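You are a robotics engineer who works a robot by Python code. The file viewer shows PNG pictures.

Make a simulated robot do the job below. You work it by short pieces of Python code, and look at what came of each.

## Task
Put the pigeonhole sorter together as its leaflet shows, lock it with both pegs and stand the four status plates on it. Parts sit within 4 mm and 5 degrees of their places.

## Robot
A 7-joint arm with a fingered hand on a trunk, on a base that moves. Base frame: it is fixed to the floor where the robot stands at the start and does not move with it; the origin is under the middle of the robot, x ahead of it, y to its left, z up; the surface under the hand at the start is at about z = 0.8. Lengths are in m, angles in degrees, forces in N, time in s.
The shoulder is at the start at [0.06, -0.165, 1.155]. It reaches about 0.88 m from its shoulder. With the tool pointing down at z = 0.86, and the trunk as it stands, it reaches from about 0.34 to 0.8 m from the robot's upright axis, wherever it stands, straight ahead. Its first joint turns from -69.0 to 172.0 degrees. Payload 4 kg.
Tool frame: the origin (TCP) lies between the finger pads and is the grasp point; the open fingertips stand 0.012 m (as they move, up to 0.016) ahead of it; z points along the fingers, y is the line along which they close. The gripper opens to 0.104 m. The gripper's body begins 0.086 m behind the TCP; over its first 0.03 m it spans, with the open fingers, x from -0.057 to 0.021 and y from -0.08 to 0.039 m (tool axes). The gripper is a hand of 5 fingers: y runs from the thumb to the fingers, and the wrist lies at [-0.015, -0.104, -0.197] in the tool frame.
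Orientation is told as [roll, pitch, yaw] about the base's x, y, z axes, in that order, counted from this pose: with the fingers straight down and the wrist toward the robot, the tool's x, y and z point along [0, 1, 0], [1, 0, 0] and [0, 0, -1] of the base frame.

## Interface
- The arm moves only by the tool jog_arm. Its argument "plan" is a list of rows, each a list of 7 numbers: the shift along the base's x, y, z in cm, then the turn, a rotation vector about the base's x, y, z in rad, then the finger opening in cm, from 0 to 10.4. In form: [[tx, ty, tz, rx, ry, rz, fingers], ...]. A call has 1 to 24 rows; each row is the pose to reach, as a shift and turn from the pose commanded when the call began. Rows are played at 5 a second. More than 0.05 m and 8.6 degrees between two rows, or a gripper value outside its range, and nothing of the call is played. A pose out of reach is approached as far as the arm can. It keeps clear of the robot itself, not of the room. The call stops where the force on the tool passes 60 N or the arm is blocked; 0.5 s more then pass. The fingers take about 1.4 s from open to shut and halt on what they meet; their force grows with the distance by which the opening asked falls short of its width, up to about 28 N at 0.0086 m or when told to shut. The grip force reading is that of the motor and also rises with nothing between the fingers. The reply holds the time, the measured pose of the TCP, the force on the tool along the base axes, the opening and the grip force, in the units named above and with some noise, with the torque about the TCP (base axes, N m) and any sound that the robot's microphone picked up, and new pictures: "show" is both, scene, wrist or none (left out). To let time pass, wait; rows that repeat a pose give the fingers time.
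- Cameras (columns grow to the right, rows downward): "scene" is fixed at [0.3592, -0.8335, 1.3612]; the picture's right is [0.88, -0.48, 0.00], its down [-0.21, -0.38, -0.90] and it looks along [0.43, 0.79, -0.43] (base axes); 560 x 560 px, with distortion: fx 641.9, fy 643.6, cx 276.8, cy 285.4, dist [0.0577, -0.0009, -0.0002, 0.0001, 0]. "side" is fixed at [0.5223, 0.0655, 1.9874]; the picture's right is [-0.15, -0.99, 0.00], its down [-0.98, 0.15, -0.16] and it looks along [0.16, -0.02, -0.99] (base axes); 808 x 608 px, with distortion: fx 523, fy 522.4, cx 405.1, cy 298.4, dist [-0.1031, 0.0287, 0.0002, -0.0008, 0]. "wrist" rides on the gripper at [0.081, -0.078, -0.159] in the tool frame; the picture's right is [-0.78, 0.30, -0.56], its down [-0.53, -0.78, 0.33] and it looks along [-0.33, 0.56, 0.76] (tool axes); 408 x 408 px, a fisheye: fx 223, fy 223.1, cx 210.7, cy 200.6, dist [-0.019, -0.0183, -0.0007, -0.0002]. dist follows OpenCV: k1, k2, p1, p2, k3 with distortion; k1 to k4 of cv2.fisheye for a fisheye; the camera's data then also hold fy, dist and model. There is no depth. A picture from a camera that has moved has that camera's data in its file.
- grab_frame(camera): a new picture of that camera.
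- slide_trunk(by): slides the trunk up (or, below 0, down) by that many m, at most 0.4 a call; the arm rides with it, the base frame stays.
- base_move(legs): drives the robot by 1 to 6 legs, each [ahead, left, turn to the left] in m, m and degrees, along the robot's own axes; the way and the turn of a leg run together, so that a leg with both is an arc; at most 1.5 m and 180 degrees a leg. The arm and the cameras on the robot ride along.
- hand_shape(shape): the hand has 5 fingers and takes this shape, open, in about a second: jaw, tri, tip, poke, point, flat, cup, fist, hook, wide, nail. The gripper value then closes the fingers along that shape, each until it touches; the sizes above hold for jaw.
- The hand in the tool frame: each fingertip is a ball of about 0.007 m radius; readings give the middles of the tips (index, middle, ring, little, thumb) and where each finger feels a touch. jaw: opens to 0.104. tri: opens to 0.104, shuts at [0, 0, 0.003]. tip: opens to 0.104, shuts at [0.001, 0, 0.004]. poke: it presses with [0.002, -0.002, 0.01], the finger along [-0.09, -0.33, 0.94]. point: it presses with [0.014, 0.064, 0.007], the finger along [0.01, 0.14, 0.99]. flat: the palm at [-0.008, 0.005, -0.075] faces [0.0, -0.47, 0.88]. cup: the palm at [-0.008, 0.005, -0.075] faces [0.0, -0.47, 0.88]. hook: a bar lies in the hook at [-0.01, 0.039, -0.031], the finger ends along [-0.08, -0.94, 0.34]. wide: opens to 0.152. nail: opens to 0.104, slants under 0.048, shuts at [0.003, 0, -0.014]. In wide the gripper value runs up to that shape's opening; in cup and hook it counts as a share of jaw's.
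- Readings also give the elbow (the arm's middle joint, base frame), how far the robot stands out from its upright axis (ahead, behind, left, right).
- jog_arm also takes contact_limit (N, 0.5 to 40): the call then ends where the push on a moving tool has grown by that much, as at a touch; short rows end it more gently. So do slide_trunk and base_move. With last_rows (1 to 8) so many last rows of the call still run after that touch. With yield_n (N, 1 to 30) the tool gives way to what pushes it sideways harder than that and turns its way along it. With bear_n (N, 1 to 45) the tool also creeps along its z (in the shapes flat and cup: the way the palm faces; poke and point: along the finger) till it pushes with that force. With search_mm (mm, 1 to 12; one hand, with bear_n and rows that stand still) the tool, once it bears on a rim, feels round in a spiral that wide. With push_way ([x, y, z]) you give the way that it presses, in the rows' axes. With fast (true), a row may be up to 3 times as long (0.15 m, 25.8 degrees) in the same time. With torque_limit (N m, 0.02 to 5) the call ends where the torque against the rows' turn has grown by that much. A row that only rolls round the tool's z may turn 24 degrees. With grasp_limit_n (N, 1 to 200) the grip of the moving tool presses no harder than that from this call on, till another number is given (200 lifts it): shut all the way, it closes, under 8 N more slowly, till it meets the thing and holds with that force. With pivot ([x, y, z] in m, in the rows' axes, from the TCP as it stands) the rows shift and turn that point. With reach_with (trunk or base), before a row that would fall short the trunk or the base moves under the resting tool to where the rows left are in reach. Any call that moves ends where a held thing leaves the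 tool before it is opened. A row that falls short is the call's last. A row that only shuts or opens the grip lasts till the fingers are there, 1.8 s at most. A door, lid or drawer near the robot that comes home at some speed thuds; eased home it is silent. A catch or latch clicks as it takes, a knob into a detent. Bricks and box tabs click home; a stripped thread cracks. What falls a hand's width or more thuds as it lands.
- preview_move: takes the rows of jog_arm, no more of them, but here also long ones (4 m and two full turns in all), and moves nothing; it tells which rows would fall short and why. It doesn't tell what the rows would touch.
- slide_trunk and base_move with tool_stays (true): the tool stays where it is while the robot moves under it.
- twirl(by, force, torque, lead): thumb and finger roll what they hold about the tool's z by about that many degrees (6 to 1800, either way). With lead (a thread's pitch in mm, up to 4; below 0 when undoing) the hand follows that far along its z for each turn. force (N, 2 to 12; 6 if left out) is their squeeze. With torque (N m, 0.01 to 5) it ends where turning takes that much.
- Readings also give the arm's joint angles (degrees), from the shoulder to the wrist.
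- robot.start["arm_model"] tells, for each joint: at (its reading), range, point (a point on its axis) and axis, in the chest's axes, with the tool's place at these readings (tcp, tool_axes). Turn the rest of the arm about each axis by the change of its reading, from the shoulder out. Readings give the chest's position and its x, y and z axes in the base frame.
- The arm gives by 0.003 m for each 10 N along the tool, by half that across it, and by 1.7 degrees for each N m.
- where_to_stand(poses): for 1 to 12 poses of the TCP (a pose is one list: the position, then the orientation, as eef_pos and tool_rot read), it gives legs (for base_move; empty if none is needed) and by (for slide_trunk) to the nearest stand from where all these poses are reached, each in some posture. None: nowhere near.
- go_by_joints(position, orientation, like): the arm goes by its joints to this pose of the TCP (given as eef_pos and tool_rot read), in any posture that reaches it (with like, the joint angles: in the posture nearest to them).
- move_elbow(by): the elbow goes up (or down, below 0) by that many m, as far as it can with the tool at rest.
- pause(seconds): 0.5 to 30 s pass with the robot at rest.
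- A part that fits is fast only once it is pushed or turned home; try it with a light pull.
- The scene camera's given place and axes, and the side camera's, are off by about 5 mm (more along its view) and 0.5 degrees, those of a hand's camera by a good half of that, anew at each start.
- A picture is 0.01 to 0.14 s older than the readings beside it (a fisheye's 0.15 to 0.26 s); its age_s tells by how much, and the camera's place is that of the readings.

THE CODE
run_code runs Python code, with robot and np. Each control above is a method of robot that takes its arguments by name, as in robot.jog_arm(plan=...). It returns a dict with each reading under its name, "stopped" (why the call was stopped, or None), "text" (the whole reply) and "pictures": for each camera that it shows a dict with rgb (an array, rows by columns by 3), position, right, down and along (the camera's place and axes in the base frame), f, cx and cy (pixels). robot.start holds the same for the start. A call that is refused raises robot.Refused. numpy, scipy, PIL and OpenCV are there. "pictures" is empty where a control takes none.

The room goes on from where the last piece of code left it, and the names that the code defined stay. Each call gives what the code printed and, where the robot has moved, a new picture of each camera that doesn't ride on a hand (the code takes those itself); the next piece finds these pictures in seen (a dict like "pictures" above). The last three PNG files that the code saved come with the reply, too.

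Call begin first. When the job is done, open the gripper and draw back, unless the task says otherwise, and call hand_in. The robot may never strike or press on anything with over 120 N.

Request:
begin()

```text
The code runs in /workdir/runs/start0.
t: 0.0
eef_pos: [0.5053, -0.1333, 1.0342]
tool_rot: [0.0, 0.1, 0.0]
wrist_force: [-0.5, 0.2, -0.5]
moment: [0.01, -0.02, 0.0]
grip_width: 0.1035
grip_force: 0.0
shape: jaw
fingertips: [[0.0061, 0.0583, 0.0038], [-0.0106, 0.0584, 0.0037], [-0.0287, 0.0589, 0.0], [-0.0426, 0.056, -0.0188], [0.0001, -0.0589, 0.0019]]
joint angles: [91.5, 54.8, -76.6, 123.7, 64.4, -87.6, 67.0]
elbow: [0.274, -0.432, 1.1648]
trunk travel left (down, up): [-0.65, 0.26]
robot x, y, heading: [0.0033, 0.0015, 0.1]
stands out: [0.581, 0.24, 0.24, 0.504]
chest position: [0.0021, -0.0029, 1.1548]
chest axes: [[1.0, 0.0, -0.0023], [0.0, 1.0, 0.0028], [0.0023, -0.0028, 1.0]]
at 0 s; pictures: scene, side
```

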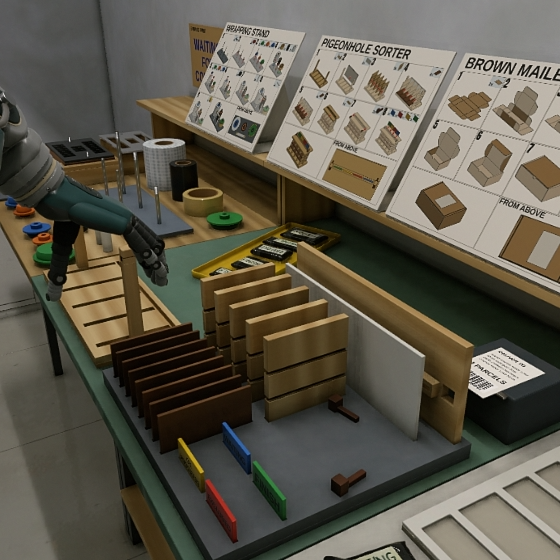

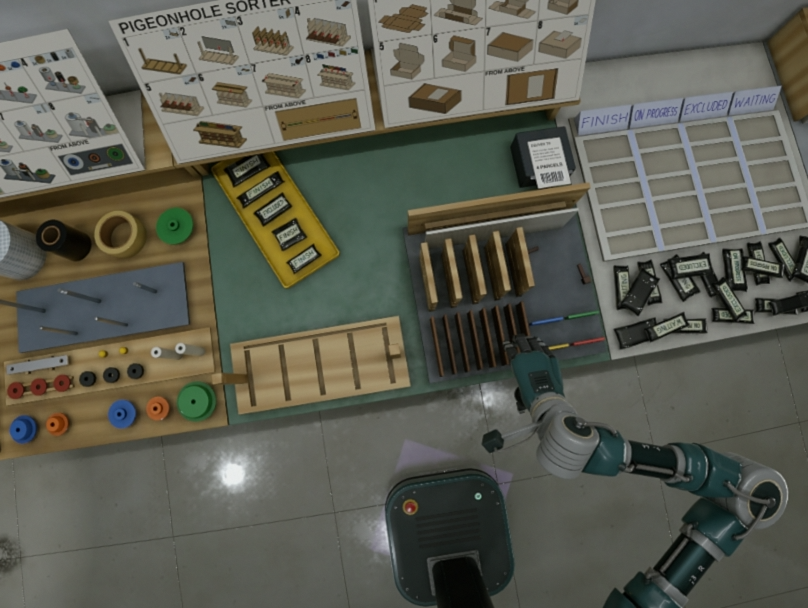

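```python
from PIL import Image
import cv2, json
print(robot.start.keys())
for k,v in robot.start.items():
    if k!='pictures': print(k, v)
for k,p in robot.start['pictures'].items():
    print(k, {a:(b if a!='rgb' else b.shape) for a,b in p.items()})
def crop(img, box, s, name):
    im=Image.fromarray(img).crop(box)
    im=im.resize((int(im.width*s),int(im.height*s)),Image.LANCZOS)
    im.save(name)
P=robot.start['pictures']
crop(P['scene']['rgb'],(255,25,465,225),5,'a.png')
crop(P['side']['rgb'],(100,0,390,175),4,'b.png')
r=robot.grab_frame(camera='wrist')
print(r.keys())
w=r['pictures']['wrist']
print({a:(b if a!='rgb' else b.shape) for a,b in w.items()})
crop(w['rgb'],(0,0,408,408),2,'c.png')
```

```text
dict_keys(['stopped', 'text', 't', 'eef_pos', 'tool_rot', 'wrist_force', 'moment', 'grip_width', 'grip_force', 'shape', 'fingertips', 'joint angles', 'elbow', 'trunk travel left (down, up)', 'robot x, y, heading', 'stands out', 'chest position', 'chest axes', 'pictures', 'arm_model'])
stopped None
text t: 0.0
eef_pos: [0.5053, -0.1333, 1.0342]
tool_rot: [0.0, 0.1, 0.0]
wrist_force: [-0.5, 0.2, -0.5]
moment: [0.01, -0.02, 0.0]
grip_width: 0.1035
grip_force: 0.0
shape: jaw
fingertips: [[0.0061, 0.0583, 0.0038], [-0.0106, 0.0584, 0.0037], [-0.0287, 0.0589, 0.0], [-0.0426, 0.056, -0.0188], [0.0001, -0.0589, 0.0019]]
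joint angles: [91.5, 54.8, -76.6, 123.7, 64.4, -87.6, 67.0]
elbow: [0.274, -0.432, 1.1648]
trunk travel left (down, up): [-0.65, 0.26]
robot x, y, heading: [0.0033, 0.0015, 0.1]
stands out: [0.581, 0.24, 0.24, 0.504]
chest position: [0.0021, -0.0029, 1.1548]
chest axes: [[1.0, 0.0, -0.0023], [0.0, 1.0, 0.0028], [0.0023, -0.0028, 1.0]]
t 0.0
eef_pos [0.5053, -0.1333, 1.0342]
tool_rot [0.0, 0.1, 0.0]
wrist_force [-0.5, 0.2, -0.5]
moment [0.01, -0.02, 0.0]
grip_width 0.1035
grip_force 0.0
shape jaw
fingertips [[0.0061, 0.0583, 0.0038], [-0.0106, 0.0584, 0.0037], [-0.0287, 0.0589, 0.0], [-0.0426, 0.056, -0.0188], [0.0001, -0.0589, 0.0019]]
joint angles [91.5, 54.8, -76.6, 123.7, 64.4, -87.6, 67.0]
elbow [0.274, -0.432, 1.1648]
trunk travel left (down, up) [-0.65, 0.26]
robot x, y, heading [0.0033, 0.0015, 0.1]
stands out [0.581, 0.24, 0.24, 0.504]
chest position [0.0021, -0.0029, 1.1548]
chest axes [[1.0, 0.0, -0.0023], [0.0, 1.0, 0.0028], [0.0023, -0.0028, 1.0]]
arm_model {'at': [91.49, 54.76, -76.65, 123.66, 64.37, -87.63, 66.99], 'range': [[-66.0, 170.0], [-23.0, 147.0], [-147.0, 147.0], [2.0, 144.0], [-164.0, 164.0], [-115.0, 115.0], [-172.0, 172.0]], 'point': [[0.0573, -0.0918, 0.0003], [0.0573, -0.1618, 0.0005], [0.1161, -0.2451, 0.0024], [0.2692, -0.4283, 0.0118], [0.3219, -0.3414, 0.0353], [0.395, -0.1411, 0.0787], [0.4283, -0.1413, 0.0349]], 'axis': [[0.0, -1.0, 0.0028], [0.0283, -0.0028, -0.9996], [0.5767, -0.8167, 0.0186], [-0.216, -0.1306, 0.9676], [0.3361, 0.9205, 0.1993], [0.733, -0.3885, 0.5583], [0.6047, -0.0036, -0.7964]], 'slides': [False, False, False, False, False, False, False], 'tcp': [0.5002, -0.1269, -0.1182], 'tool_axes': [[0.0001, 1.0, -0.0044], [1.0, -0.0001, 0.0036], [0.0036, -0.0044, -1.0]]}
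scene {'position': array([ 0.3592, -0.8335,  1.3612]), 'right': array([ 0.8785, -0.4777,  0.    ]), 'down': array([-0.2055, -0.3779, -0.9027]), 'along': array([ 0.4313,  0.7931, -0.4302]), 'f': 641.9, 'cx': 276.8, 'cy': 285.4, 'fy': 643.6, 'dist': array([ 0.0577, -0.0009, -0.0002,  0.0001,  0.    ]), 'model': 'radial', 'age_s': 0.044, 'rgb': (560, 560, 3)}
wrist {'position': array([ 0.4262, -0.0532,  1.1945]), 'right': array([ 0.2959, -0.7758,  0.5573]), 'down': array([-0.7769, -0.535 , -0.3321]), 'along': array([ 0.5557, -0.3347, -0.7611]), 'f': 223.0, 'cx': 210.7, 'cy': 200.6, 'fy': 223.1, 'dist': array([-0.019 , -0.0183, -0.0007, -0.0002]), 'model': 'fisheye', 'age_s': 0.239, 'rgb': (408, 408, 3)}
side {'position': array([0.5223, 0.0655, 1.9874]), 'right': array([-0.1474, -0.9891,  0.    ]), 'down': array([-0.9765,  0.1455, -0.1588]), 'along': array([ 0.1571, -0.0234, -0.9873]), 'f': 523.0, 'cx': 405.1, 'cy': 298.4, 'fy': 522.4, 'dist': array([-0.1031,  0.0287,  0.0002, -0.0008,  0.    ]), 'model': 'radial', 'age_s': 0.041, 'rgb': (608, 808, 3)}
dict_keys(['stopped', 'text', 'taken', 'pictures'])
{'position': array([ 0.4262, -0.0532,  1.1945]), 'right': array([ 0.2959, -0.7758,  0.5573]), 'down': array([-0.7769, -0.535 , -0.3321]), 'along': array([ 0.5557, -0.3347, -0.7611]), 'f': 223.0, 'cx': 210.7, 'cy': 200.6, 'fy': 223.1, 'dist': array([-0.019 , -0.0183, -0.0007, -0.0002]), 'model': 'fisheye', 'age_s': 0.239, 'rgb': (408, 408, 3)}
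at 0 s; pictures: a.png, b.png, c.png
```

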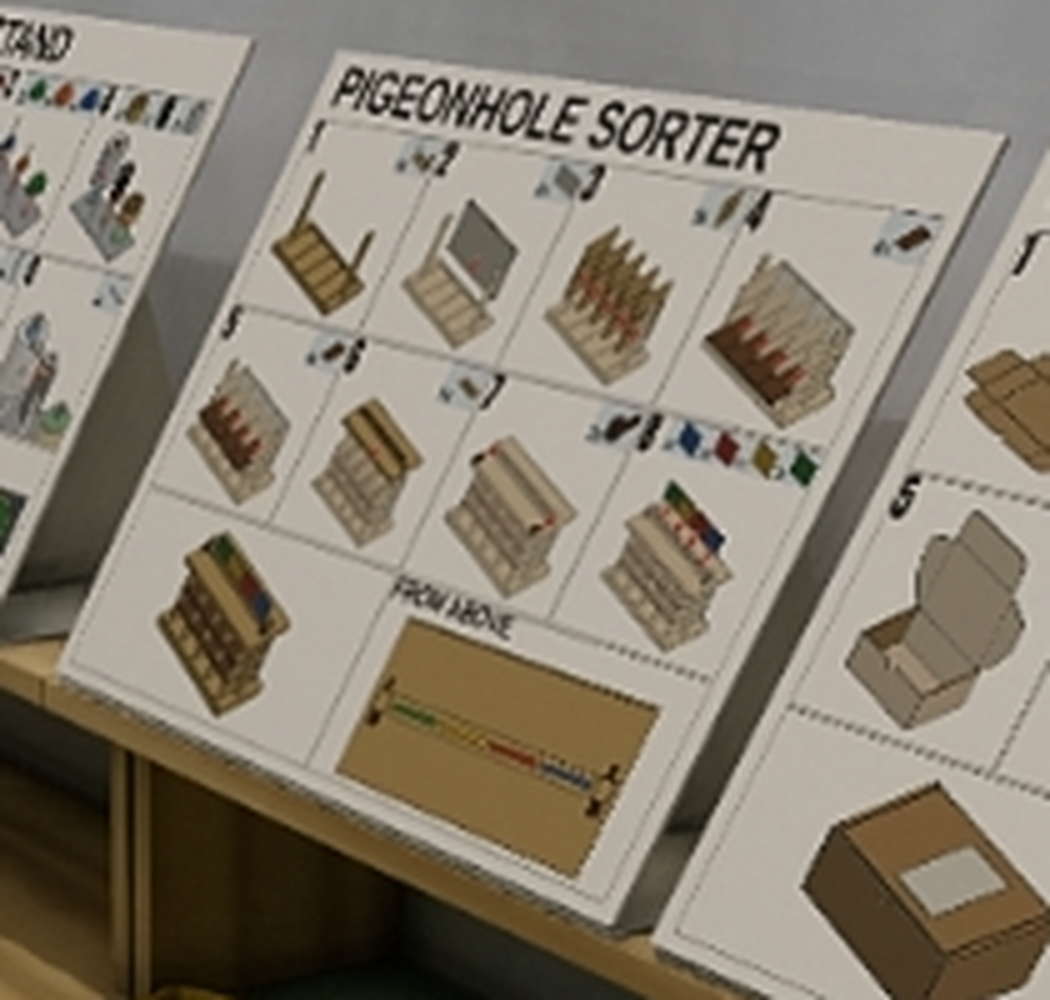

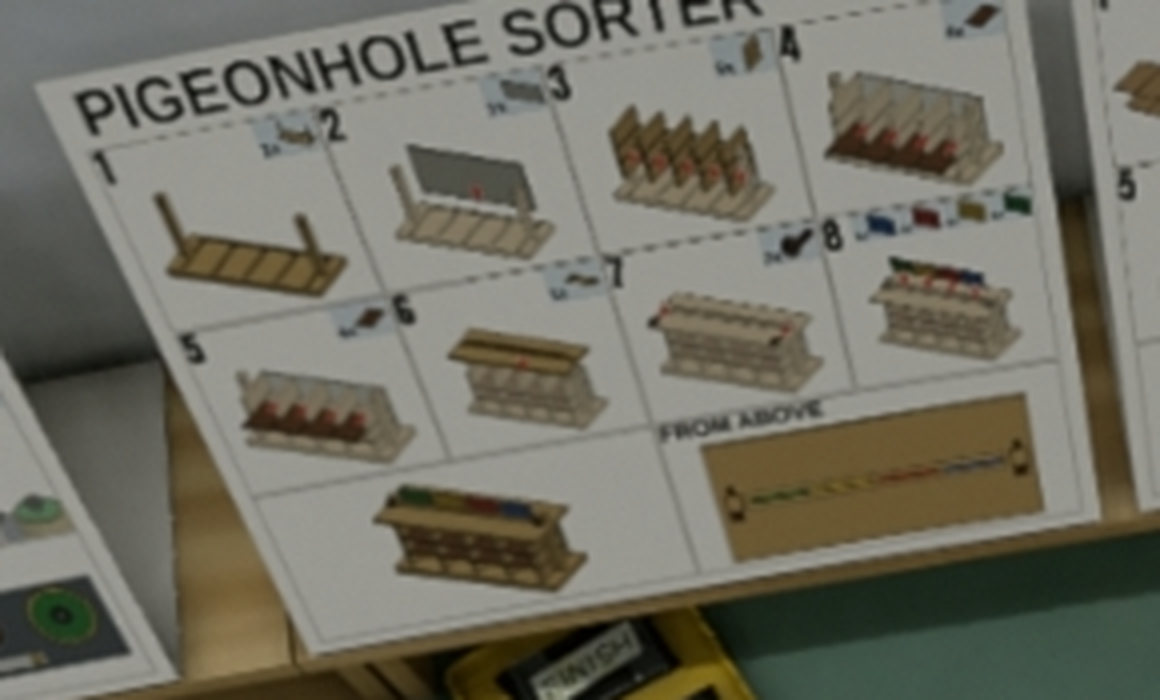

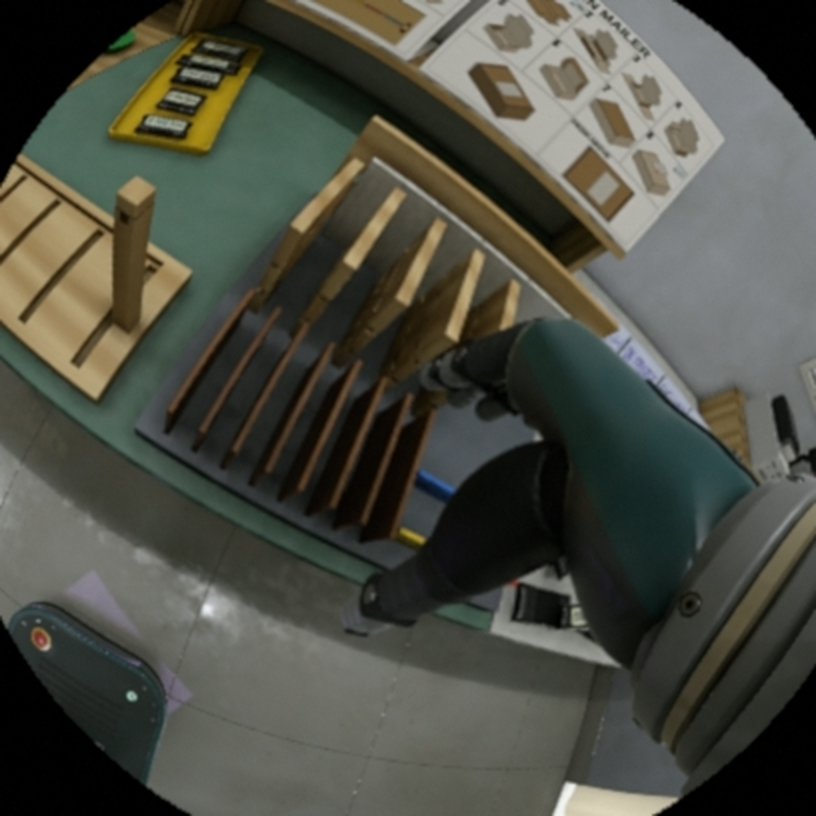

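```python
import time
lib = r'''
import numpy as np, cv2
from PIL import Image, ImageDraw
from scipy.spatial.transform import Rotation as Rot
def Rcam(c): return np.array([c['right'],c['down'],c['along']],float)
def Kof(c): return np.array([[c['f'],0,c['cx']],[0,c.get('fy',c['f']),c['cy']],[0,0,1.]])
def proj(c,X):
    X=np.atleast_2d(np.array(X,float)); Y=(X-c['position'])@Rcam(c).T
    d=np.array(c['dist'],float)
    if c['model']=='fisheye':
        r=np.hypot(Y[:,0],Y[:,1]); th=np.arctan2(r,Y[:,2])
        td=th*(1+d[0]*th**2+d[1]*th**4+d[2]*th**6+d[3]*th**8)
        s=td/np.maximum(r,1e-12)
        x=Y[:,0]*s; y=Y[:,1]*s
    else:
        a=Y[:,0]/Y[:,2]; b=Y[:,1]/Y[:,2]; r2=a*a+b*b
        k=1+d[0]*r2+d[1]*r2**2+d[4]*r2**3
        x=a*k+2*d[2]*a*b+d[3]*(r2+2*a*a); y=b*k+d[2]*(r2+2*b*b)+2*d[3]*a*b
    return np.c_[c['f']*x+c['cx'],c['fy']*y+c['cy']]
def ray(c,uv):
    uv=np.atleast_2d(np.array(uv,float))
    x=(uv[:,0]-c['cx'])/c['f']; y=(uv[:,1]-c['cy'])/c['fy']; d=np.array(c['dist'],float)
    if c['model']=='fisheye':
        td=np.hypot(x,y); th=td.copy()
        for i in range(30):
            f=th*(1+d[0]*th**2+d[1]*th**4+d[2]*th**6+d[3]*th**8)-td
            fp=1+3*d[0]*th**2+5*d[1]*th**4+7*d[2]*th**6+9*d[3]*th**8
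            th=th-f/fp
        s=np.sin(th)/np.maximum(td,1e-12)
        v=np.c_[x*s,y*s,np.cos(th)]
    else:
        a=x.copy();b=y.copy()
        for i in range(30):
            r2=a*a+b*b; k=1+d[0]*r2+d[1]*r2**2+d[4]*r2**3
            a=(x-2*d[2]*a*b-d[3]*(r2+2*a*a))/k; b=(y-d[2]*(r2+2*b*b)-2*d[3]*a*b)/k
        v=np.c_[a,b,np.ones_like(a)]; v/=np.linalg.norm(v,axis=1)[:,None]
    return v@Rcam(c)
def onz(c,uv,z):
    v=ray(c,uv); t=(z-c['position'][2])/v[:,2]
    return c['position']+v*t[:,None]
def onplane(c,uv,p0,n):
    v=ray(c,uv); n=np.array(n,float); t=((np.array(p0)-c['position'])@n)/(v@n)
    return c['position']+v*t[:,None]
def tri(*obs):
    A=np.zeros((3,3)); b=np.zeros(3)
    for c,uv in obs:
        v=ray(c,uv)[0]; M=np.eye(3)-np.outer(v,v); A+=M; b+=M@c['position']
    X=np.linalg.solve(A,b)
    return X,[np.round(proj(c,X)[0]-np.array(uv),1) for c,uv in obs]
def zoom(img,box,s,name,grid=10,pts=None,lines=None,gamma=1.0):
    if isinstance(img,dict): img=img['rgb']
    if gamma!=1.0: img=(255*(img/255.)**gamma).astype(np.uint8)
    im=Image.fromarray(img).crop(box)
    im=im.resize((int(im.width*s),int(im.height*s)),Image.BICUBIC)
    d=ImageDraw.Draw(im)
    T=lambda p:((p[0]-box[0]+.5)*s,(p[1]-box[1]+.5)*s)
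    if grid:
        for u in range((box[0]//grid+1)*grid,box[2],grid):
            x=T((u,0))[0]; d.line([x,0,x,7],fill=(255,255,0)); d.text((x-8,8),str(u),fill=(255,255,0))
            for v in range((box[1]//grid+1)*grid,box[3],grid):
                y=T((0,v))[1]; d.point([(x,y),(x+1,y),(x-1,y),(x,y+1),(x,y-1)],fill=(0,255,255))
        for v in range((box[1]//grid+1)*grid,box[3],grid):
            y=T((0,v))[1]; d.line([0,y,7,y],fill=(255,255,0)); d.text((9,y-5),str(v),fill=(255,255,0))
    if pts is not None:
        for p in pts:
            x,y=T(p); d.ellipse([x-2,y-2,x+2,y+2],outline=(255,0,0))
    if lines is not None:
        for L in lines:
            d.line([T(p) for p in L],fill=(255,0,255),width=1)
    if name: im.save(name)
    return im
R0=np.array([[0,1,0],[1,0,0],[0,0,-1.]]).T
def Rtool(rpy): return Rot.from_euler('xyz',rpy,degrees=True).as_matrix()@R0
def rpy_of(R): return Rot.from_matrix(R@R0.T).as_euler('xyz',degrees=True)
'''
open('lib.py','w').write(lib); exec(lib)
np.set_printoptions(precision=4,suppress=True,linewidth=160)
S0=P['scene']; D0=P['side']; W0=w
zoom(S0,(90,230,490,560),3,'a.png',grid=20)
zoom(D0,(390,170,630,400),5,'b.png',grid=20)
zoom(D0,(200,300,430,430),5,'c.png',grid=20)
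```

```text
at 0 s; pictures: a.png, b.png, c.png
```

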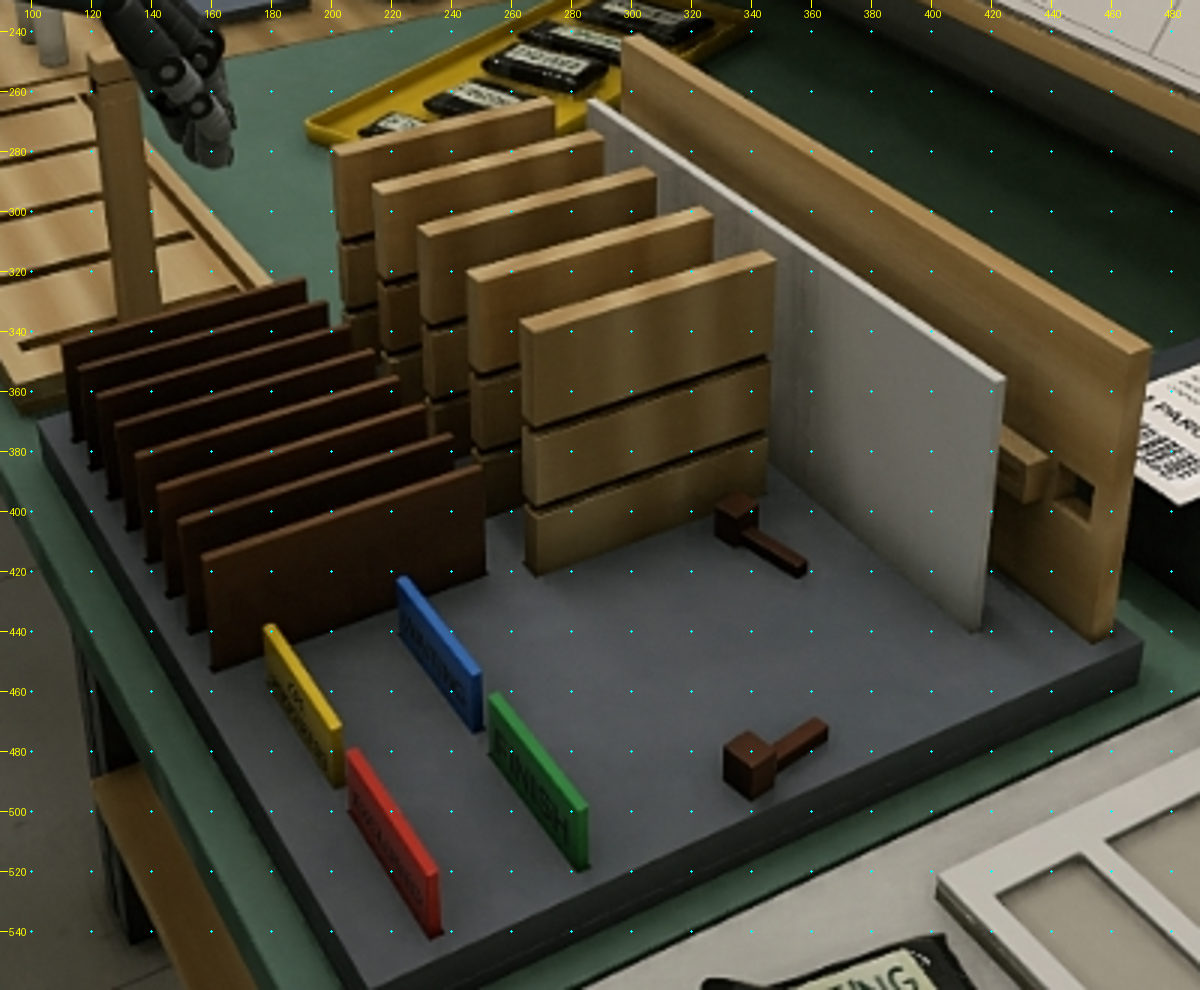

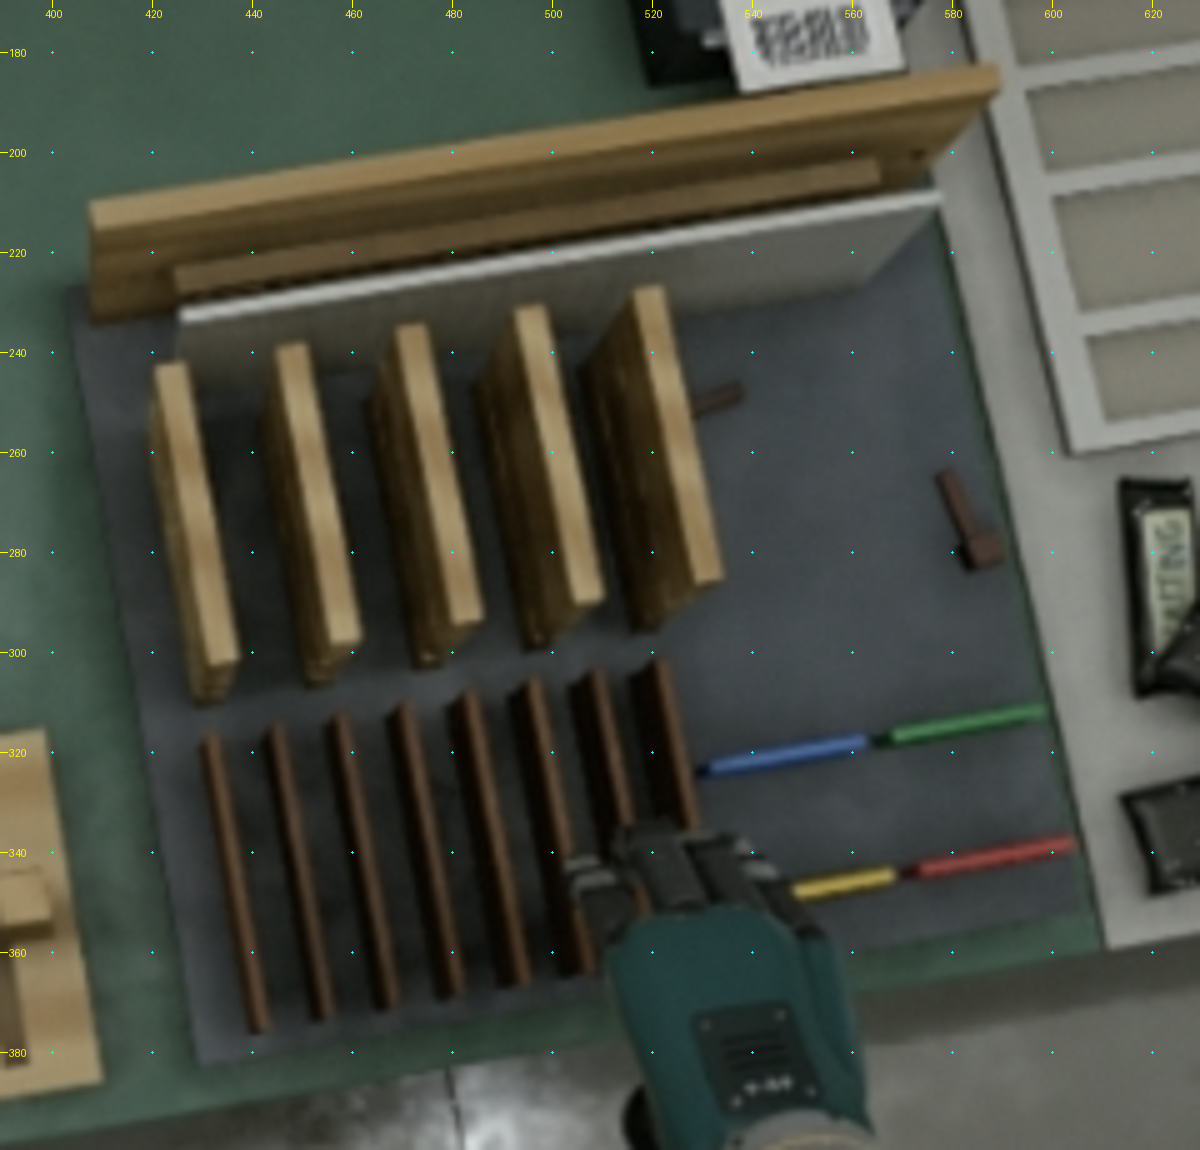

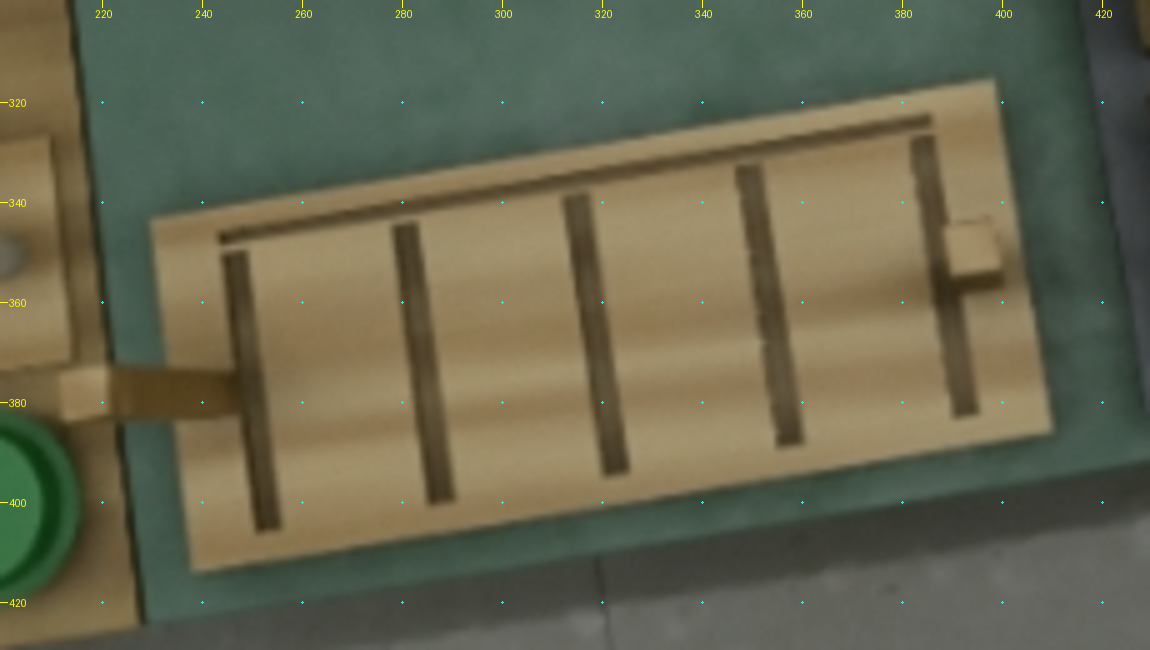

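```python
def zs(x,y): return (90+x/3-.5,230+y/3-.5)
def zd(x,y): return (390+x/5-.5,170+y/5-.5)
pairs={
'top_near_front':(zs(1134,353),zd(1000,88)),
'top_far_front':(zs(622,38),zd(91,228)),
'back_near':(zs(997,379),zd(941,202)),
'back_far':(zs(588,102),zd(181,322)),
'div5_front_right':(zs(531,333),zd(724,578)),
'div5_back_right':(zs(776,258),zd(662,285)),
'div5_front_left':(zs(520,320),zd(695,583)),
'div1_front_right':(zs(338,155),zd(239,659)),
'div1_back_right':(zs(555,104),zd(184,362)),
'sh8_back':(zs(481,465),zd(661,659)),
'sh1_front':(zs(62,344),zd(260,1033)),
'sh1_back':(zs(303,279),zd(211,733)),
'green_right':(zs(583,807),zd(1046,710)),
'green_left':(zs(494,695),zd(893,736)),
'red_right':(zs(433,872),zd(1074,844)),
'blue_left':(zs(402,579),zd(710,769)),
'rack_front_left':(zs(38,424),zd(198,1064)),
'peg2_tip':(zs(823,723),zd(944,472)),
}
for k,(a,b) in pairs.items():
    X,e=tri((S0,a),(D0,b)); print(k,X,e)
def zc(x,y): return (200+x/5-.5,300+y/5-.5)
for z in (0.8,0.82):
  print(z)
  for p in [(150,218),(995,78),(1053,432),(191,572),(219,238),(932,120),(235,252),(268,531),(405,224),(441,503),(576,195),(616,475),(748,166),(790,446),(922,136),(966,416)]:
    print(p,onz(D0,zc(*p),z)[0])
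zoom(S0,(20,220,200,380),6,'a.png',grid=20)
```

```text
top_near_front [ 0.8601 -0.3719  0.974 ] [array([-1.5,  0.6]), array([ 0.3, -0.8])]
top_far_front [0.8536 0.0105 0.9727] [array([-1. ,  0.4]), array([ 0.1, -0.8])]
back_near [ 0.8194 -0.3426  0.9583] [array([-1.4,  0.5]), array([ 0.3, -0.8])]
back_far [ 0.8146 -0.021   0.955 ] [array([-1.2,  0.4]), array([ 0.2, -1. ])]
div5_front_right [ 0.6761 -0.2213  0.9569] [array([-1. ,  0.3]), array([ 0.1, -0.7])]
div5_back_right [ 0.7998 -0.2186  0.959 ] [array([-0.9,  0.3]), array([ 0.1, -0.6])]
div5_front_left [ 0.6764 -0.2094  0.9568] [array([-1.5,  0.4]), array([ 0.2, -1. ])]
div1_front_right [ 0.6727 -0.022   0.9566] [array([-1.1,  0.3]), array([ 0.1, -0.8])]
div1_back_right [ 0.7965 -0.0192  0.9571] [array([-0.8,  0.3]), array([ 0.1, -0.7])]
sh8_back [ 0.657  -0.207   0.8892] [array([-2.2,  0.6]), array([ 0.2, -1.4])]
sh1_front [ 0.5276 -0.0124  0.8848] [array([-2.9,  0.5]), array([ 0.1, -2. ])]
sh1_back [ 0.6536 -0.0113  0.8867] [array([-1.4,  0.3]), array([ 0.1, -1. ])]
green_right [ 0.6119 -0.3792  0.8635] [array([-2.3,  0.6]), array([ 0.2, -1.2])]
green_left [ 0.6114 -0.3097  0.861 ] [array([-2.4,  0.6]), array([ 0.2, -1.3])]
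red_right [ 0.5526 -0.38    0.8627] [array([-3. ,  0.8]), array([ 0.2, -1.4])]
blue_left [ 0.6097 -0.2268  0.8599] [array([-2.5,  0.6]), array([ 0.2, -1.5])]
rack_front_left [0.5174 0.0129 0.8285] [array([-2.1,  0.4]), array([ 0. , -1.5])]
peg2_tip [ 0.7277 -0.364   0.8407] [array([-2. ,  0.6]), array([ 0.3, -1.1])]
0.8
(150, 218) [0.6678 0.4511 0.8   ]
(995, 78) [0.6751 0.058  0.8   ]
(1053, 432) [0.5125 0.0556 0.8   ]
(191, 572) [0.5059 0.4491 0.8   ]
(219, 238) [0.6541 0.4201 0.8   ]
(932, 120) [0.6602 0.0893 0.8   ]
(235, 252) [0.6466 0.4134 0.8   ]
(268, 531) [0.5193 0.4121 0.8   ]
(405, 224) [0.6481 0.3341 0.8   ]
(441, 503) [0.5208 0.3325 0.8   ]
(576, 195) [0.65   0.2548 0.8   ]
(616, 475) [0.5221 0.2526 0.8   ]
(748, 166) [0.6517 0.1752 0.8   ]
(790, 446) [0.5236 0.1733 0.8   ]
(922, 136) [0.6536 0.0948 0.8   ]
(966, 416) [0.5254 0.0932 0.8   ]
0.82
(150, 218) [0.6653 0.4446 0.82  ]
(995, 78) [0.6726 0.0581 0.82  ]
(1053, 432) [0.5127 0.0558 0.82  ]
(191, 572) [0.5062 0.4426 0.82  ]
(219, 238) [0.6518 0.4142 0.82  ]
(932, 120) [0.6579 0.0889 0.82  ]
(235, 252) [0.6445 0.4076 0.82  ]
(268, 531) [0.5193 0.4062 0.82  ]
(405, 224) [0.646  0.3296 0.82  ]
(441, 503) [0.5208 0.328  0.82  ]
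(576, 195) [0.6478 0.2516 0.82  ]
(616, 475) [0.5221 0.2494 0.82  ]
(748, 166) [0.6495 0.1734 0.82  ]
(790, 446) [0.5236 0.1715 0.82  ]
(922, 136) [0.6514 0.0943 0.82  ]
(966, 416) [0.5253 0.0927 0.82  ]
at 0 s; pictures: a.png
```

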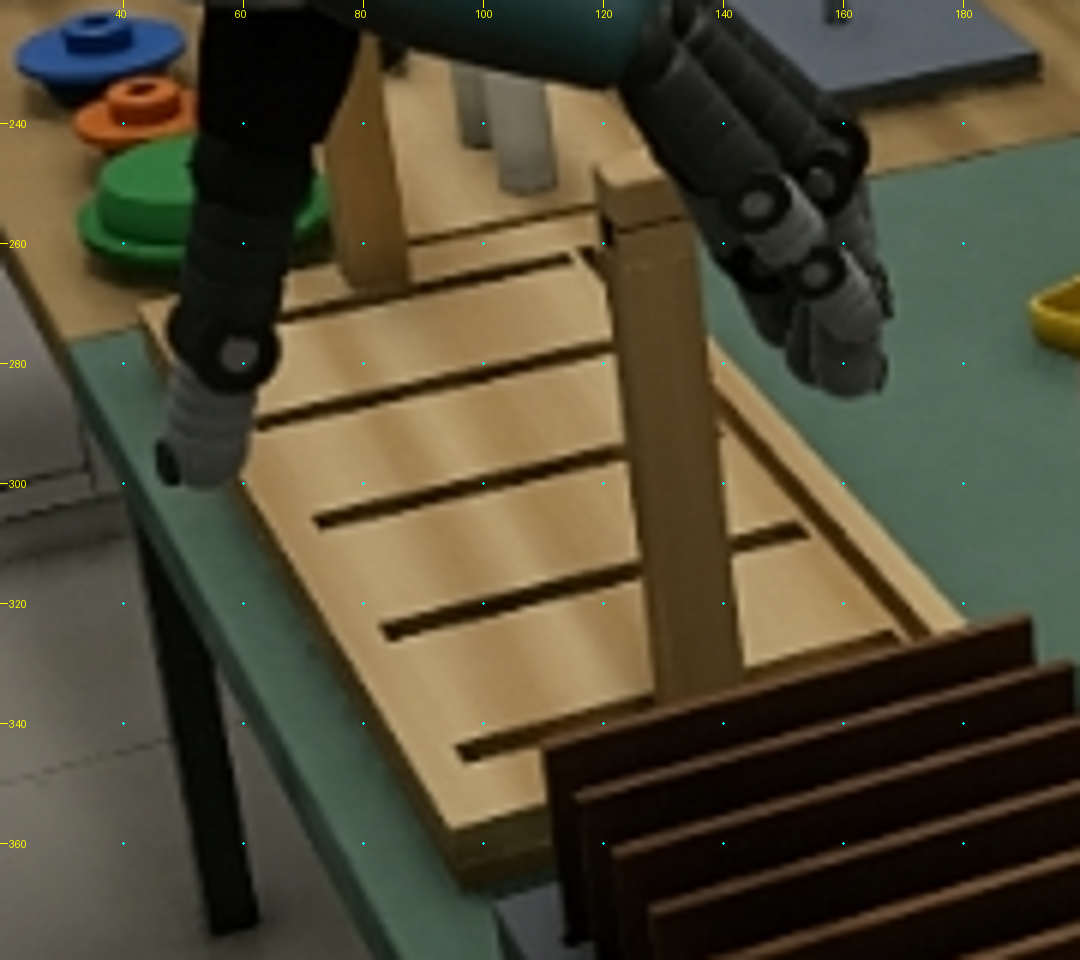

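```python
rs=[robot.pause(seconds=0.5) for i in range(8)]
print(rs[-1]['text'])
for k in ['eef_pos','tool_rot','wrist_force','moment','joint angles','robot x, y, heading','chest position']:
    a=np.array([r[k] for r in rs]); print(k,a.mean(0),a.std(0))
# leaflet corners
def za(x,y): return (255+x/5-.5,25+y/5-.5)
def zb(x,y): return (100+x/4-.5,0+y/4-.5)
for a,b in [((335,50),(35,83)),((58,678),(308,655)),((615,925),(1100,520))]:
    print(tri((S0,za(*a)),(D0,zb(*b))))
print([m for m in dir(robot) if not m.startswith('_')])
```

```text
t: 4.1
eef_pos: [0.5053, -0.133, 1.034]
tool_rot: [0.0, 0.1, 0.0]
wrist_force: [-0.6, -0.8, -0.3]
mean force: [-0.47, -0.02, 0.03]
moment: [-0.03, 0.0, 0.01]
grip_width: 0.1035
grip_force: 0.1
shape: jaw
fingertips: [[0.0061, 0.0583, 0.0038], [-0.0106, 0.0584, 0.0037], [-0.0287, 0.0589, 0.0], [-0.0426, 0.056, -0.0188], [0.0001, -0.0589, 0.0019]]
joint angles: [91.4, 54.7, -76.6, 123.6, 64.4, -87.6, 67.0]
elbow: [0.2722, -0.4311, 1.1667]
trunk travel left (down, up): [-0.65, 0.26]
robot x, y, heading: [0.0033, 0.0015, 0.1]
stands out: [0.581, 0.24, 0.24, 0.503]
chest position: [0.0021, -0.0029, 1.1548]
chest axes: [[1.0, 0.0, -0.0023], [0.0, 1.0, 0.0028], [0.0023, -0.0028, 1.0]]
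eef_pos [ 0.5053 -0.133   1.0341] [0.0001 0.0001 0.0002]
tool_rot [0.  0.1 0. ] [0. 0. 0.]
wrist_force [-0.0625  0.025  -0.05  ] [0.447  0.4867 0.3841]
moment [0.     0.0063 0.0038] [0.0278 0.0165 0.0173]
joint angles [ 91.4125  54.7125 -76.6    123.6125  64.4125 -87.6     67.    ] [0.0331 0.0331 0.     0.0331 0.0331 0.     0.    ]
robot x, y, heading [0.0033 0.0015 0.1   ] [0. 0. 0.]
chest position [ 0.0021 -0.0029  1.1548] [0. 0. 0.]
(array([1.1818, 0.4705, 1.2439]), [array([0.2, 0.1]), array([-0.2,  0.2])])
(array([1.0385, 0.4715, 0.9803]), [array([-0.8,  0.4]), array([ 0.1, -1. ])])
(array([1.0445, 0.0512, 0.9848]), [array([-1.1,  0.5]), array([ 0.2, -1.1])])
['Refused', 'start']
at 4 s; pictures: scene, side
```

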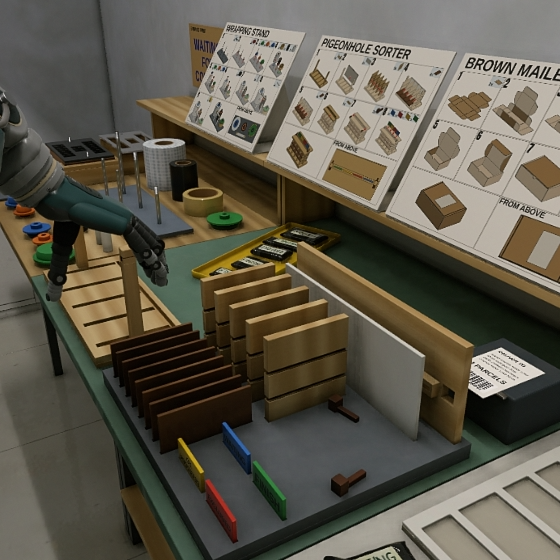

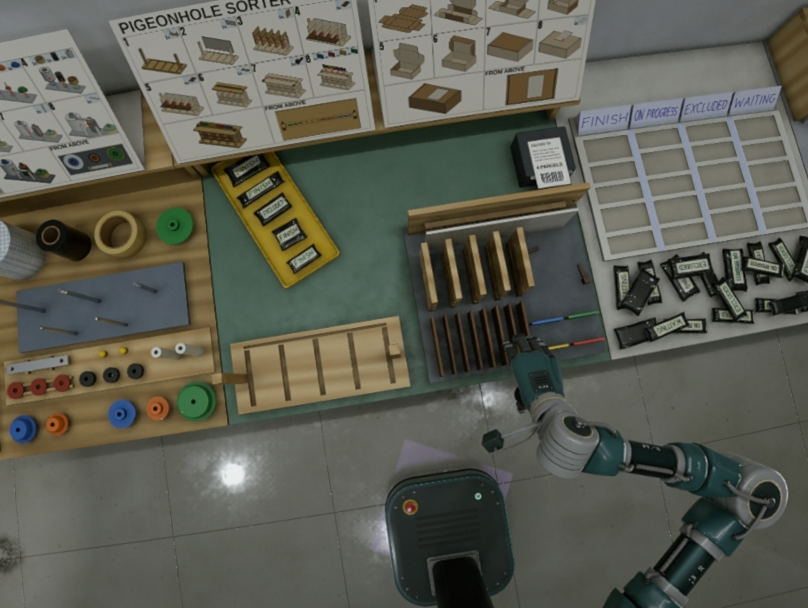

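```python
lib2=r'''
from scipy.optimize import least_squares
AM=robot.start['arm_model']
Q0=np.radians(AM['at']); QL=np.radians(np.array(AM['range'])); PT=np.array(AM['point']); AX=np.array(AM['axis']); AX/=np.linalg.norm(AX,axis=1)[:,None]
TCP0=np.array(AM['tcp']); TR0=Rot.from_matrix(np.array(AM['tool_axes']).T).as_matrix()
def _rod(a,t):
    K=np.array([[0,-a[2],a[1]],[a[2],0,-a[0]],[-a[1],a[0],0]]); return np.eye(3)+np.sin(t)*K+(1-np.cos(t))*K@K
def fk(q):
    R=np.eye(3); t=np.zeros(3); pts=[]; axs=[]
    for i in range(7):
        pts.append(R@PT[i]+t); axs.append(R@AX[i])
        Ri=_rod(AX[i],q[i]-Q0[i]); ti=PT[i]-Ri@PT[i]
        t=R@ti+t; R=R@Ri
    return R@TCP0+t,R@TR0,np.array(pts),np.array(axs)
QM=QL.mean(1); QH=(QL[:,1]-QL[:,0])/2
def ik(p,R,chest,head=0,q0=None,n=60):
    Rz=_rod(np.array([0,0,1.]),np.radians(head))
    p=Rz.T@(np.array(p)-np.array(chest)); R=Rz.T@R
    q=Q0.copy() if q0 is None else np.array(q0,float)
    for it in range(n):
        P_,R_,pts,axs=fk(q)
        e=np.r_[p-P_,0.3*Rot.from_matrix(R@R_.T).as_rotvec()]
        J=np.r_[np.cross(axs,P_-pts).T,0.3*axs.T]
        Jp=J.T@np.linalg.inv(J@J.T+1e-4*np.eye(6))
        u=(q-QM)/QH
        g=-0.25*u**5
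        dq=Jp@e+(np.eye(7)-Jp@J)@g*(it<n-6)
        m=np.abs(dq).max()
        if m>0.3: dq*=0.3/m
        q=np.clip(q+dq,QL[:,0],QL[:,1])
    P_,R_,pts,axs=fk(q)
    err=np.linalg.norm(np.r_[p-P_,0.3*Rot.from_matrix(R@R_.T).as_rotvec()])
    marg=np.degrees(np.minimum(q-QL[:,0],QL[:,1]-q)).min()
    return q,err,marg,pts@Rz.T+np.array(chest)
def Raxes(z,y):
    z=np.array(z,float); z/=np.linalg.norm(z); y=np.array(y,float); y=y-z*(y@z); y/=np.linalg.norm(y)
    return np.array([np.cross(y,z),y,z]).T
def rv(axis,deg):
    a=np.array(axis,float); return _rod(a/np.linalg.norm(a),np.radians(deg))
class St: pass
st=St(); st.r=None; st.g=10.4; st.log=[]
def upd(r):
    if 'eef_pos' in r:
        st.r=r; st.p=np.array(r['eef_pos']); st.R=Rtool(r['tool_rot']); st.log.append({k:v for k,v in r.items() if k!='pictures'})
    return r
def brief(r=None,tag=''):
    r=r or st.r
    ex=[l for l in r['text'].split('\n') if not any(l.startswith(k) for k in ['t:','eef_pos','tool_rot','wrist_force','moment','grip_width','grip_force','shape','fingertips','joint angles','elbow','trunk travel','robot x','stands out','chest'])]
    print(tag,'p',r['eef_pos'],'rot',r['tool_rot'],'F',r['wrist_force'],'M',r['moment'],'w',r['grip_width'],'gf',r['grip_force'],'|',' ; '.join(ex))
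def rows_to(dp,dR,g,step=0.03,astep=6.,n=None,ease=True):
    w=Rot.from_matrix(dR).as_rotvec()
    if n is None:
        n=int(np.ceil(max(np.linalg.norm(dp)/step,np.degrees(np.linalg.norm(w))/astep,1)))
    return [list(np.r_[100*dp*s,w*s,g]) for s in np.arange(1,n+1)/n]
def jog(rows,**kw):
    r=robot.jog_arm(plan=[[float(x) for x in row] for row in rows],**kw); upd(r); st.g=rows[-1][6]; return r
def rel(dp=(0,0,0),dR=None,g=None,step=0.03,astep=6.,hold=0,**kw):
    dp=np.array(dp,float); dR=np.eye(3) if dR is None else dR; g=st.g if g is None else g
    w=Rot.from_matrix(dR).as_rotvec()
    n=int(np.ceil(max(np.linalg.norm(dp)/step-1e-6,np.degrees(np.linalg.norm(w))/astep-1e-6,1)))
    k=int(np.ceil(n/(24.-hold))); m=int(np.ceil(n/k))
    for i in range(k):
        rows=rows_to(dp/k,Rot.from_rotvec(w/k).as_matrix(),g,n=m)
        if i==k-1: rows+= [rows[-1]]*hold
        r=jog(rows,**kw)
        if r['stopped']: break
    return r
def goto(p=None,R=None,g=None,fine=0,tol=0.0003,**kw):
    p=st.p.copy() if p is None else np.array(p,float); R=st.R.copy() if R is None else R
    r=rel(p-st.p,R@st.R.T,g,**kw)
    for i in range(fine):
        if r['stopped']: break
        ep=np.linalg.norm(p-st.p); ea=np.degrees(Rot.from_matrix(R@st.R.T).magnitude())
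        if ep<tol and ea<0.15: break
        if ep>0.01 or ea>3: print('far off',ep,ea); break
        r=rel(p-st.p,R@st.R.T,g,hold=1)
    if r['stopped']: print('STOPPED',r['stopped'])
    return r
def prev(p,R,p0=None,R0_=None,n=8):
    dp=np.array(p)-st.p; dR=R@st.R.T
    r=robot.preview_move(plan=[[float(x) for x in row] for row in rows_to(dp,dR,st.g,n=n)])
    return r['text']
def grip(g,n=2,**kw): return jog([[0,0,0,0,0,0,g]]*n,**kw)
def wait(s=0.5): return upd(robot.pause(seconds=s))
def snap(cam='wrist',n=1):
    ps=[robot.grab_frame(camera=cam)['pictures'][cam] for i in range(n)]
    c=dict(ps[-1]); c['rgb']=np.round(np.mean([p['rgb'].astype(float) for p in ps],0)).astype(np.uint8)
    c['tp']=st.p.copy(); c['tR']=st.R.copy(); c['cam']=cam
    return c
'''
open('lib2.py','w').write(lib2); exec(lib2)
upd(rs[-1])
Rd=Rtool([0,0,0]); R90=Rtool([0,0,90])
poses={
'backpick':((0.817,-0.19,0.945),Rd),'backup':((0.817,-0.19,1.13),Rd),'backplace':((0.655,0.24,0.94),Rd),
'div1':((0.737,-0.016,0.94),R90),'div5':((0.737,-0.216,0.94),R90),'div5up':((0.737,-0.216,1.12),R90),'dpl1':((0.585,0.407,0.94),R90),'dpl1up':((0.585,0.407,1.13),R90),'dpl5':((0.585,0.094,0.94),R90),
'sh1':((0.54,-0.012,0.865),Raxes((1,0,0),(0,1,0))),'sh8':((0.54,-0.207,0.865),Raxes((1,0,0),(0,1,0))),
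'shA_thumbup':((0.40,0.368,0.86),Raxes((1,0,0),(0,0,-1))),'shD_thumbup':((0.40,0.133,0.86),Raxes((1,0,0),(0,0,-1))),
'shA_thumbdn':((0.40,0.368,0.86),Raxes((1,0,0),(0,0,1))),'shD_thumbdn':((0.40,0.133,0.86),Raxes((1,0,0),(0,0,1))),
'toprail':((0.85,-0.18,0.89),Raxes((1,0,-.2),(0,0,-1))),
'peg_l':((0.55,0.425,0.98),R90),'peg_r':((0.55,0.075,0.98),R90),
}
for base in [(0.0,0.0),(0.15,0.15),(0.1,0.2),(0,0.2),(-0.1,0.2)]:
  for cz in (1.155,1.3):
    s=''
    for k,(p,R) in poses.items():
        q,e,m,pts=ik(p,R,(base[0],base[1],cz))
        s+=f" {k}:{'X' if e>0.002 else int(m)}"
    print(base,cz,s)
```

```text
(0.0, 0.0) 1.155  backpick:18 backup:X backplace:6 div1:X div5:X div5up:X dpl1:X dpl1up:X dpl5:39 sh1:31 sh8:36 shA_thumbup:X shD_thumbup:6 shA_thumbdn:X shD_thumbdn:29 toprail:24 peg_l:X peg_r:41
(0.0, 0.0) 1.3  backpick:X backup:17 backplace:0 div1:X div5:X div5up:X dpl1:X dpl1up:X dpl5:35 sh1:58 sh8:48 shA_thumbup:X shD_thumbup:27 shA_thumbdn:X shD_thumbdn:14 toprail:X peg_l:X peg_r:44
(0.15, 0.15) 1.155  backpick:53 backup:36 backplace:30 div1:31 div5:16 div5up:2 dpl1:25 dpl1up:23 dpl5:29 sh1:15 sh8:37 shA_thumbup:X shD_thumbup:X shA_thumbdn:17 shD_thumbdn:21 toprail:36 peg_l:23 peg_r:22
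(0.15, 0.15) 1.3  backpick:68 backup:49 backplace:29 div1:39 div5:23 div5up:14 dpl1:24 dpl1up:25 dpl5:37 sh1:43 sh8:37 shA_thumbup:12 shD_thumbup:25 shA_thumbdn:X shD_thumbdn:9 toprail:46 peg_l:23 peg_r:26
(0.1, 0.2) 1.155  backpick:51 backup:38 backplace:33 div1:24 div5:X div5up:X dpl1:31 dpl1up:28 dpl5:41 sh1:24 sh8:32 shA_thumbup:X shD_thumbup:X shA_thumbdn:24 shD_thumbdn:24 toprail:16 peg_l:30 peg_r:34
(0.1, 0.2) 1.3  backpick:42 backup:51 backplace:35 div1:31 div5:X div5up:X dpl1:30 dpl1up:31 dpl5:48 sh1:47 sh8:36 shA_thumbup:21 shD_thumbup:22 shA_thumbdn:7 shD_thumbdn:12 toprail:X peg_l:30 peg_r:38
(0, 0.2) 1.155  backpick:X backup:X backplace:38 div1:X div5:X div5up:X dpl1:22 dpl1up:17 dpl5:35 sh1:37 sh8:28 shA_thumbup:5 shD_thumbup:4 shA_thumbdn:24 shD_thumbdn:30 toprail:X peg_l:23 peg_r:33
(0, 0.2) 1.3  backpick:X backup:X backplace:38 div1:X div5:X div5up:X dpl1:18 dpl1up:21 dpl5:42 sh1:48 sh8:37 shA_thumbup:21 shD_thumbup:27 shA_thumbdn:8 shD_thumbdn:17 toprail:X peg_l:22 peg_r:42
(-0.1, 0.2) 1.155  backpick:X backup:X backplace:27 div1:X div5:X div5up:X dpl1:X dpl1up:X dpl5:26 sh1:50 sh8:31 shA_thumbup:17 shD_thumbup:16 shA_thumbdn:21 shD_thumbdn:35 toprail:X peg_l:X peg_r:26
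(-0.1, 0.2) 1.3  backpick:X backup:X backplace:21 div1:X div5:X div5up:X dpl1:X dpl1up:X dpl5:X sh1:45 sh8:X shA_thumbup:20 shD_thumbup:38 shA_thumbdn:X shD_thumbdn:21 toprail:X peg_l:X peg_r:34
at 4 s; pictures: none, as the robot has not moved
```

```python
VW=[]
VW.append(snap(n=3))
S0=snap('scene',6); D0=snap('side',6)
r=upd(robot.slide_trunk(by=0.14)); brief(); print(r['chest position'])
wait(0.5); VW.append(snap(n=3))
r=upd(robot.base_move(legs=[[0.14,0.15,0]])); print(r['text'])
wait(0.5); VW.append(snap(n=3))
zoom(VW[-1],(0,0,408,408),2.5,'a.png',grid=0)
```

```text
p [0.5052, -0.1321, 1.1733] rot [0.0, 0.1, 0.0] F [-0.3, 0.1, -0.8] M [0.0, -0.02, -0.02] w 0.1035 gf 0.0 | 
[0.0032, -0.004, 1.2903]
t: 8.9
eef_pos: [0.6474, 0.0196, 1.1731]
tool_rot: [0.0, 0.2, 0.0]
wrist_force: [-1.5, 0.5, -0.7]
moment: [-0.04, 0.0, 0.02]
grip_width: 0.1035
grip_force: 0.0
shape: jaw
fingertips: [[0.0061, 0.0583, 0.0038], [-0.0106, 0.0584, 0.0037], [-0.0287, 0.0589, 0.0], [-0.0426, 0.056, -0.0188], [0.0001, -0.0589, 0.0019]]
joint angles: [92.0, 54.7, -76.9, 123.5, 64.7, -87.6, 67.0]
elbow: [0.4105, -0.2799, 1.3041]
trunk travel left (down, up): [-0.788, 0.122]
robot x, y, heading: [0.1409, 0.1453, -0.0]
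stands out: [0.582, 0.24, 0.24, 0.503]
chest position: [0.1461, 0.1468, 1.2925]
chest axes: [[1.0, 0.0003, -0.0029], [-0.0003, 1.0, 0.0022], [0.0029, -0.0022, 1.0]]
at 9 s; pictures: scene, side, a.png
```

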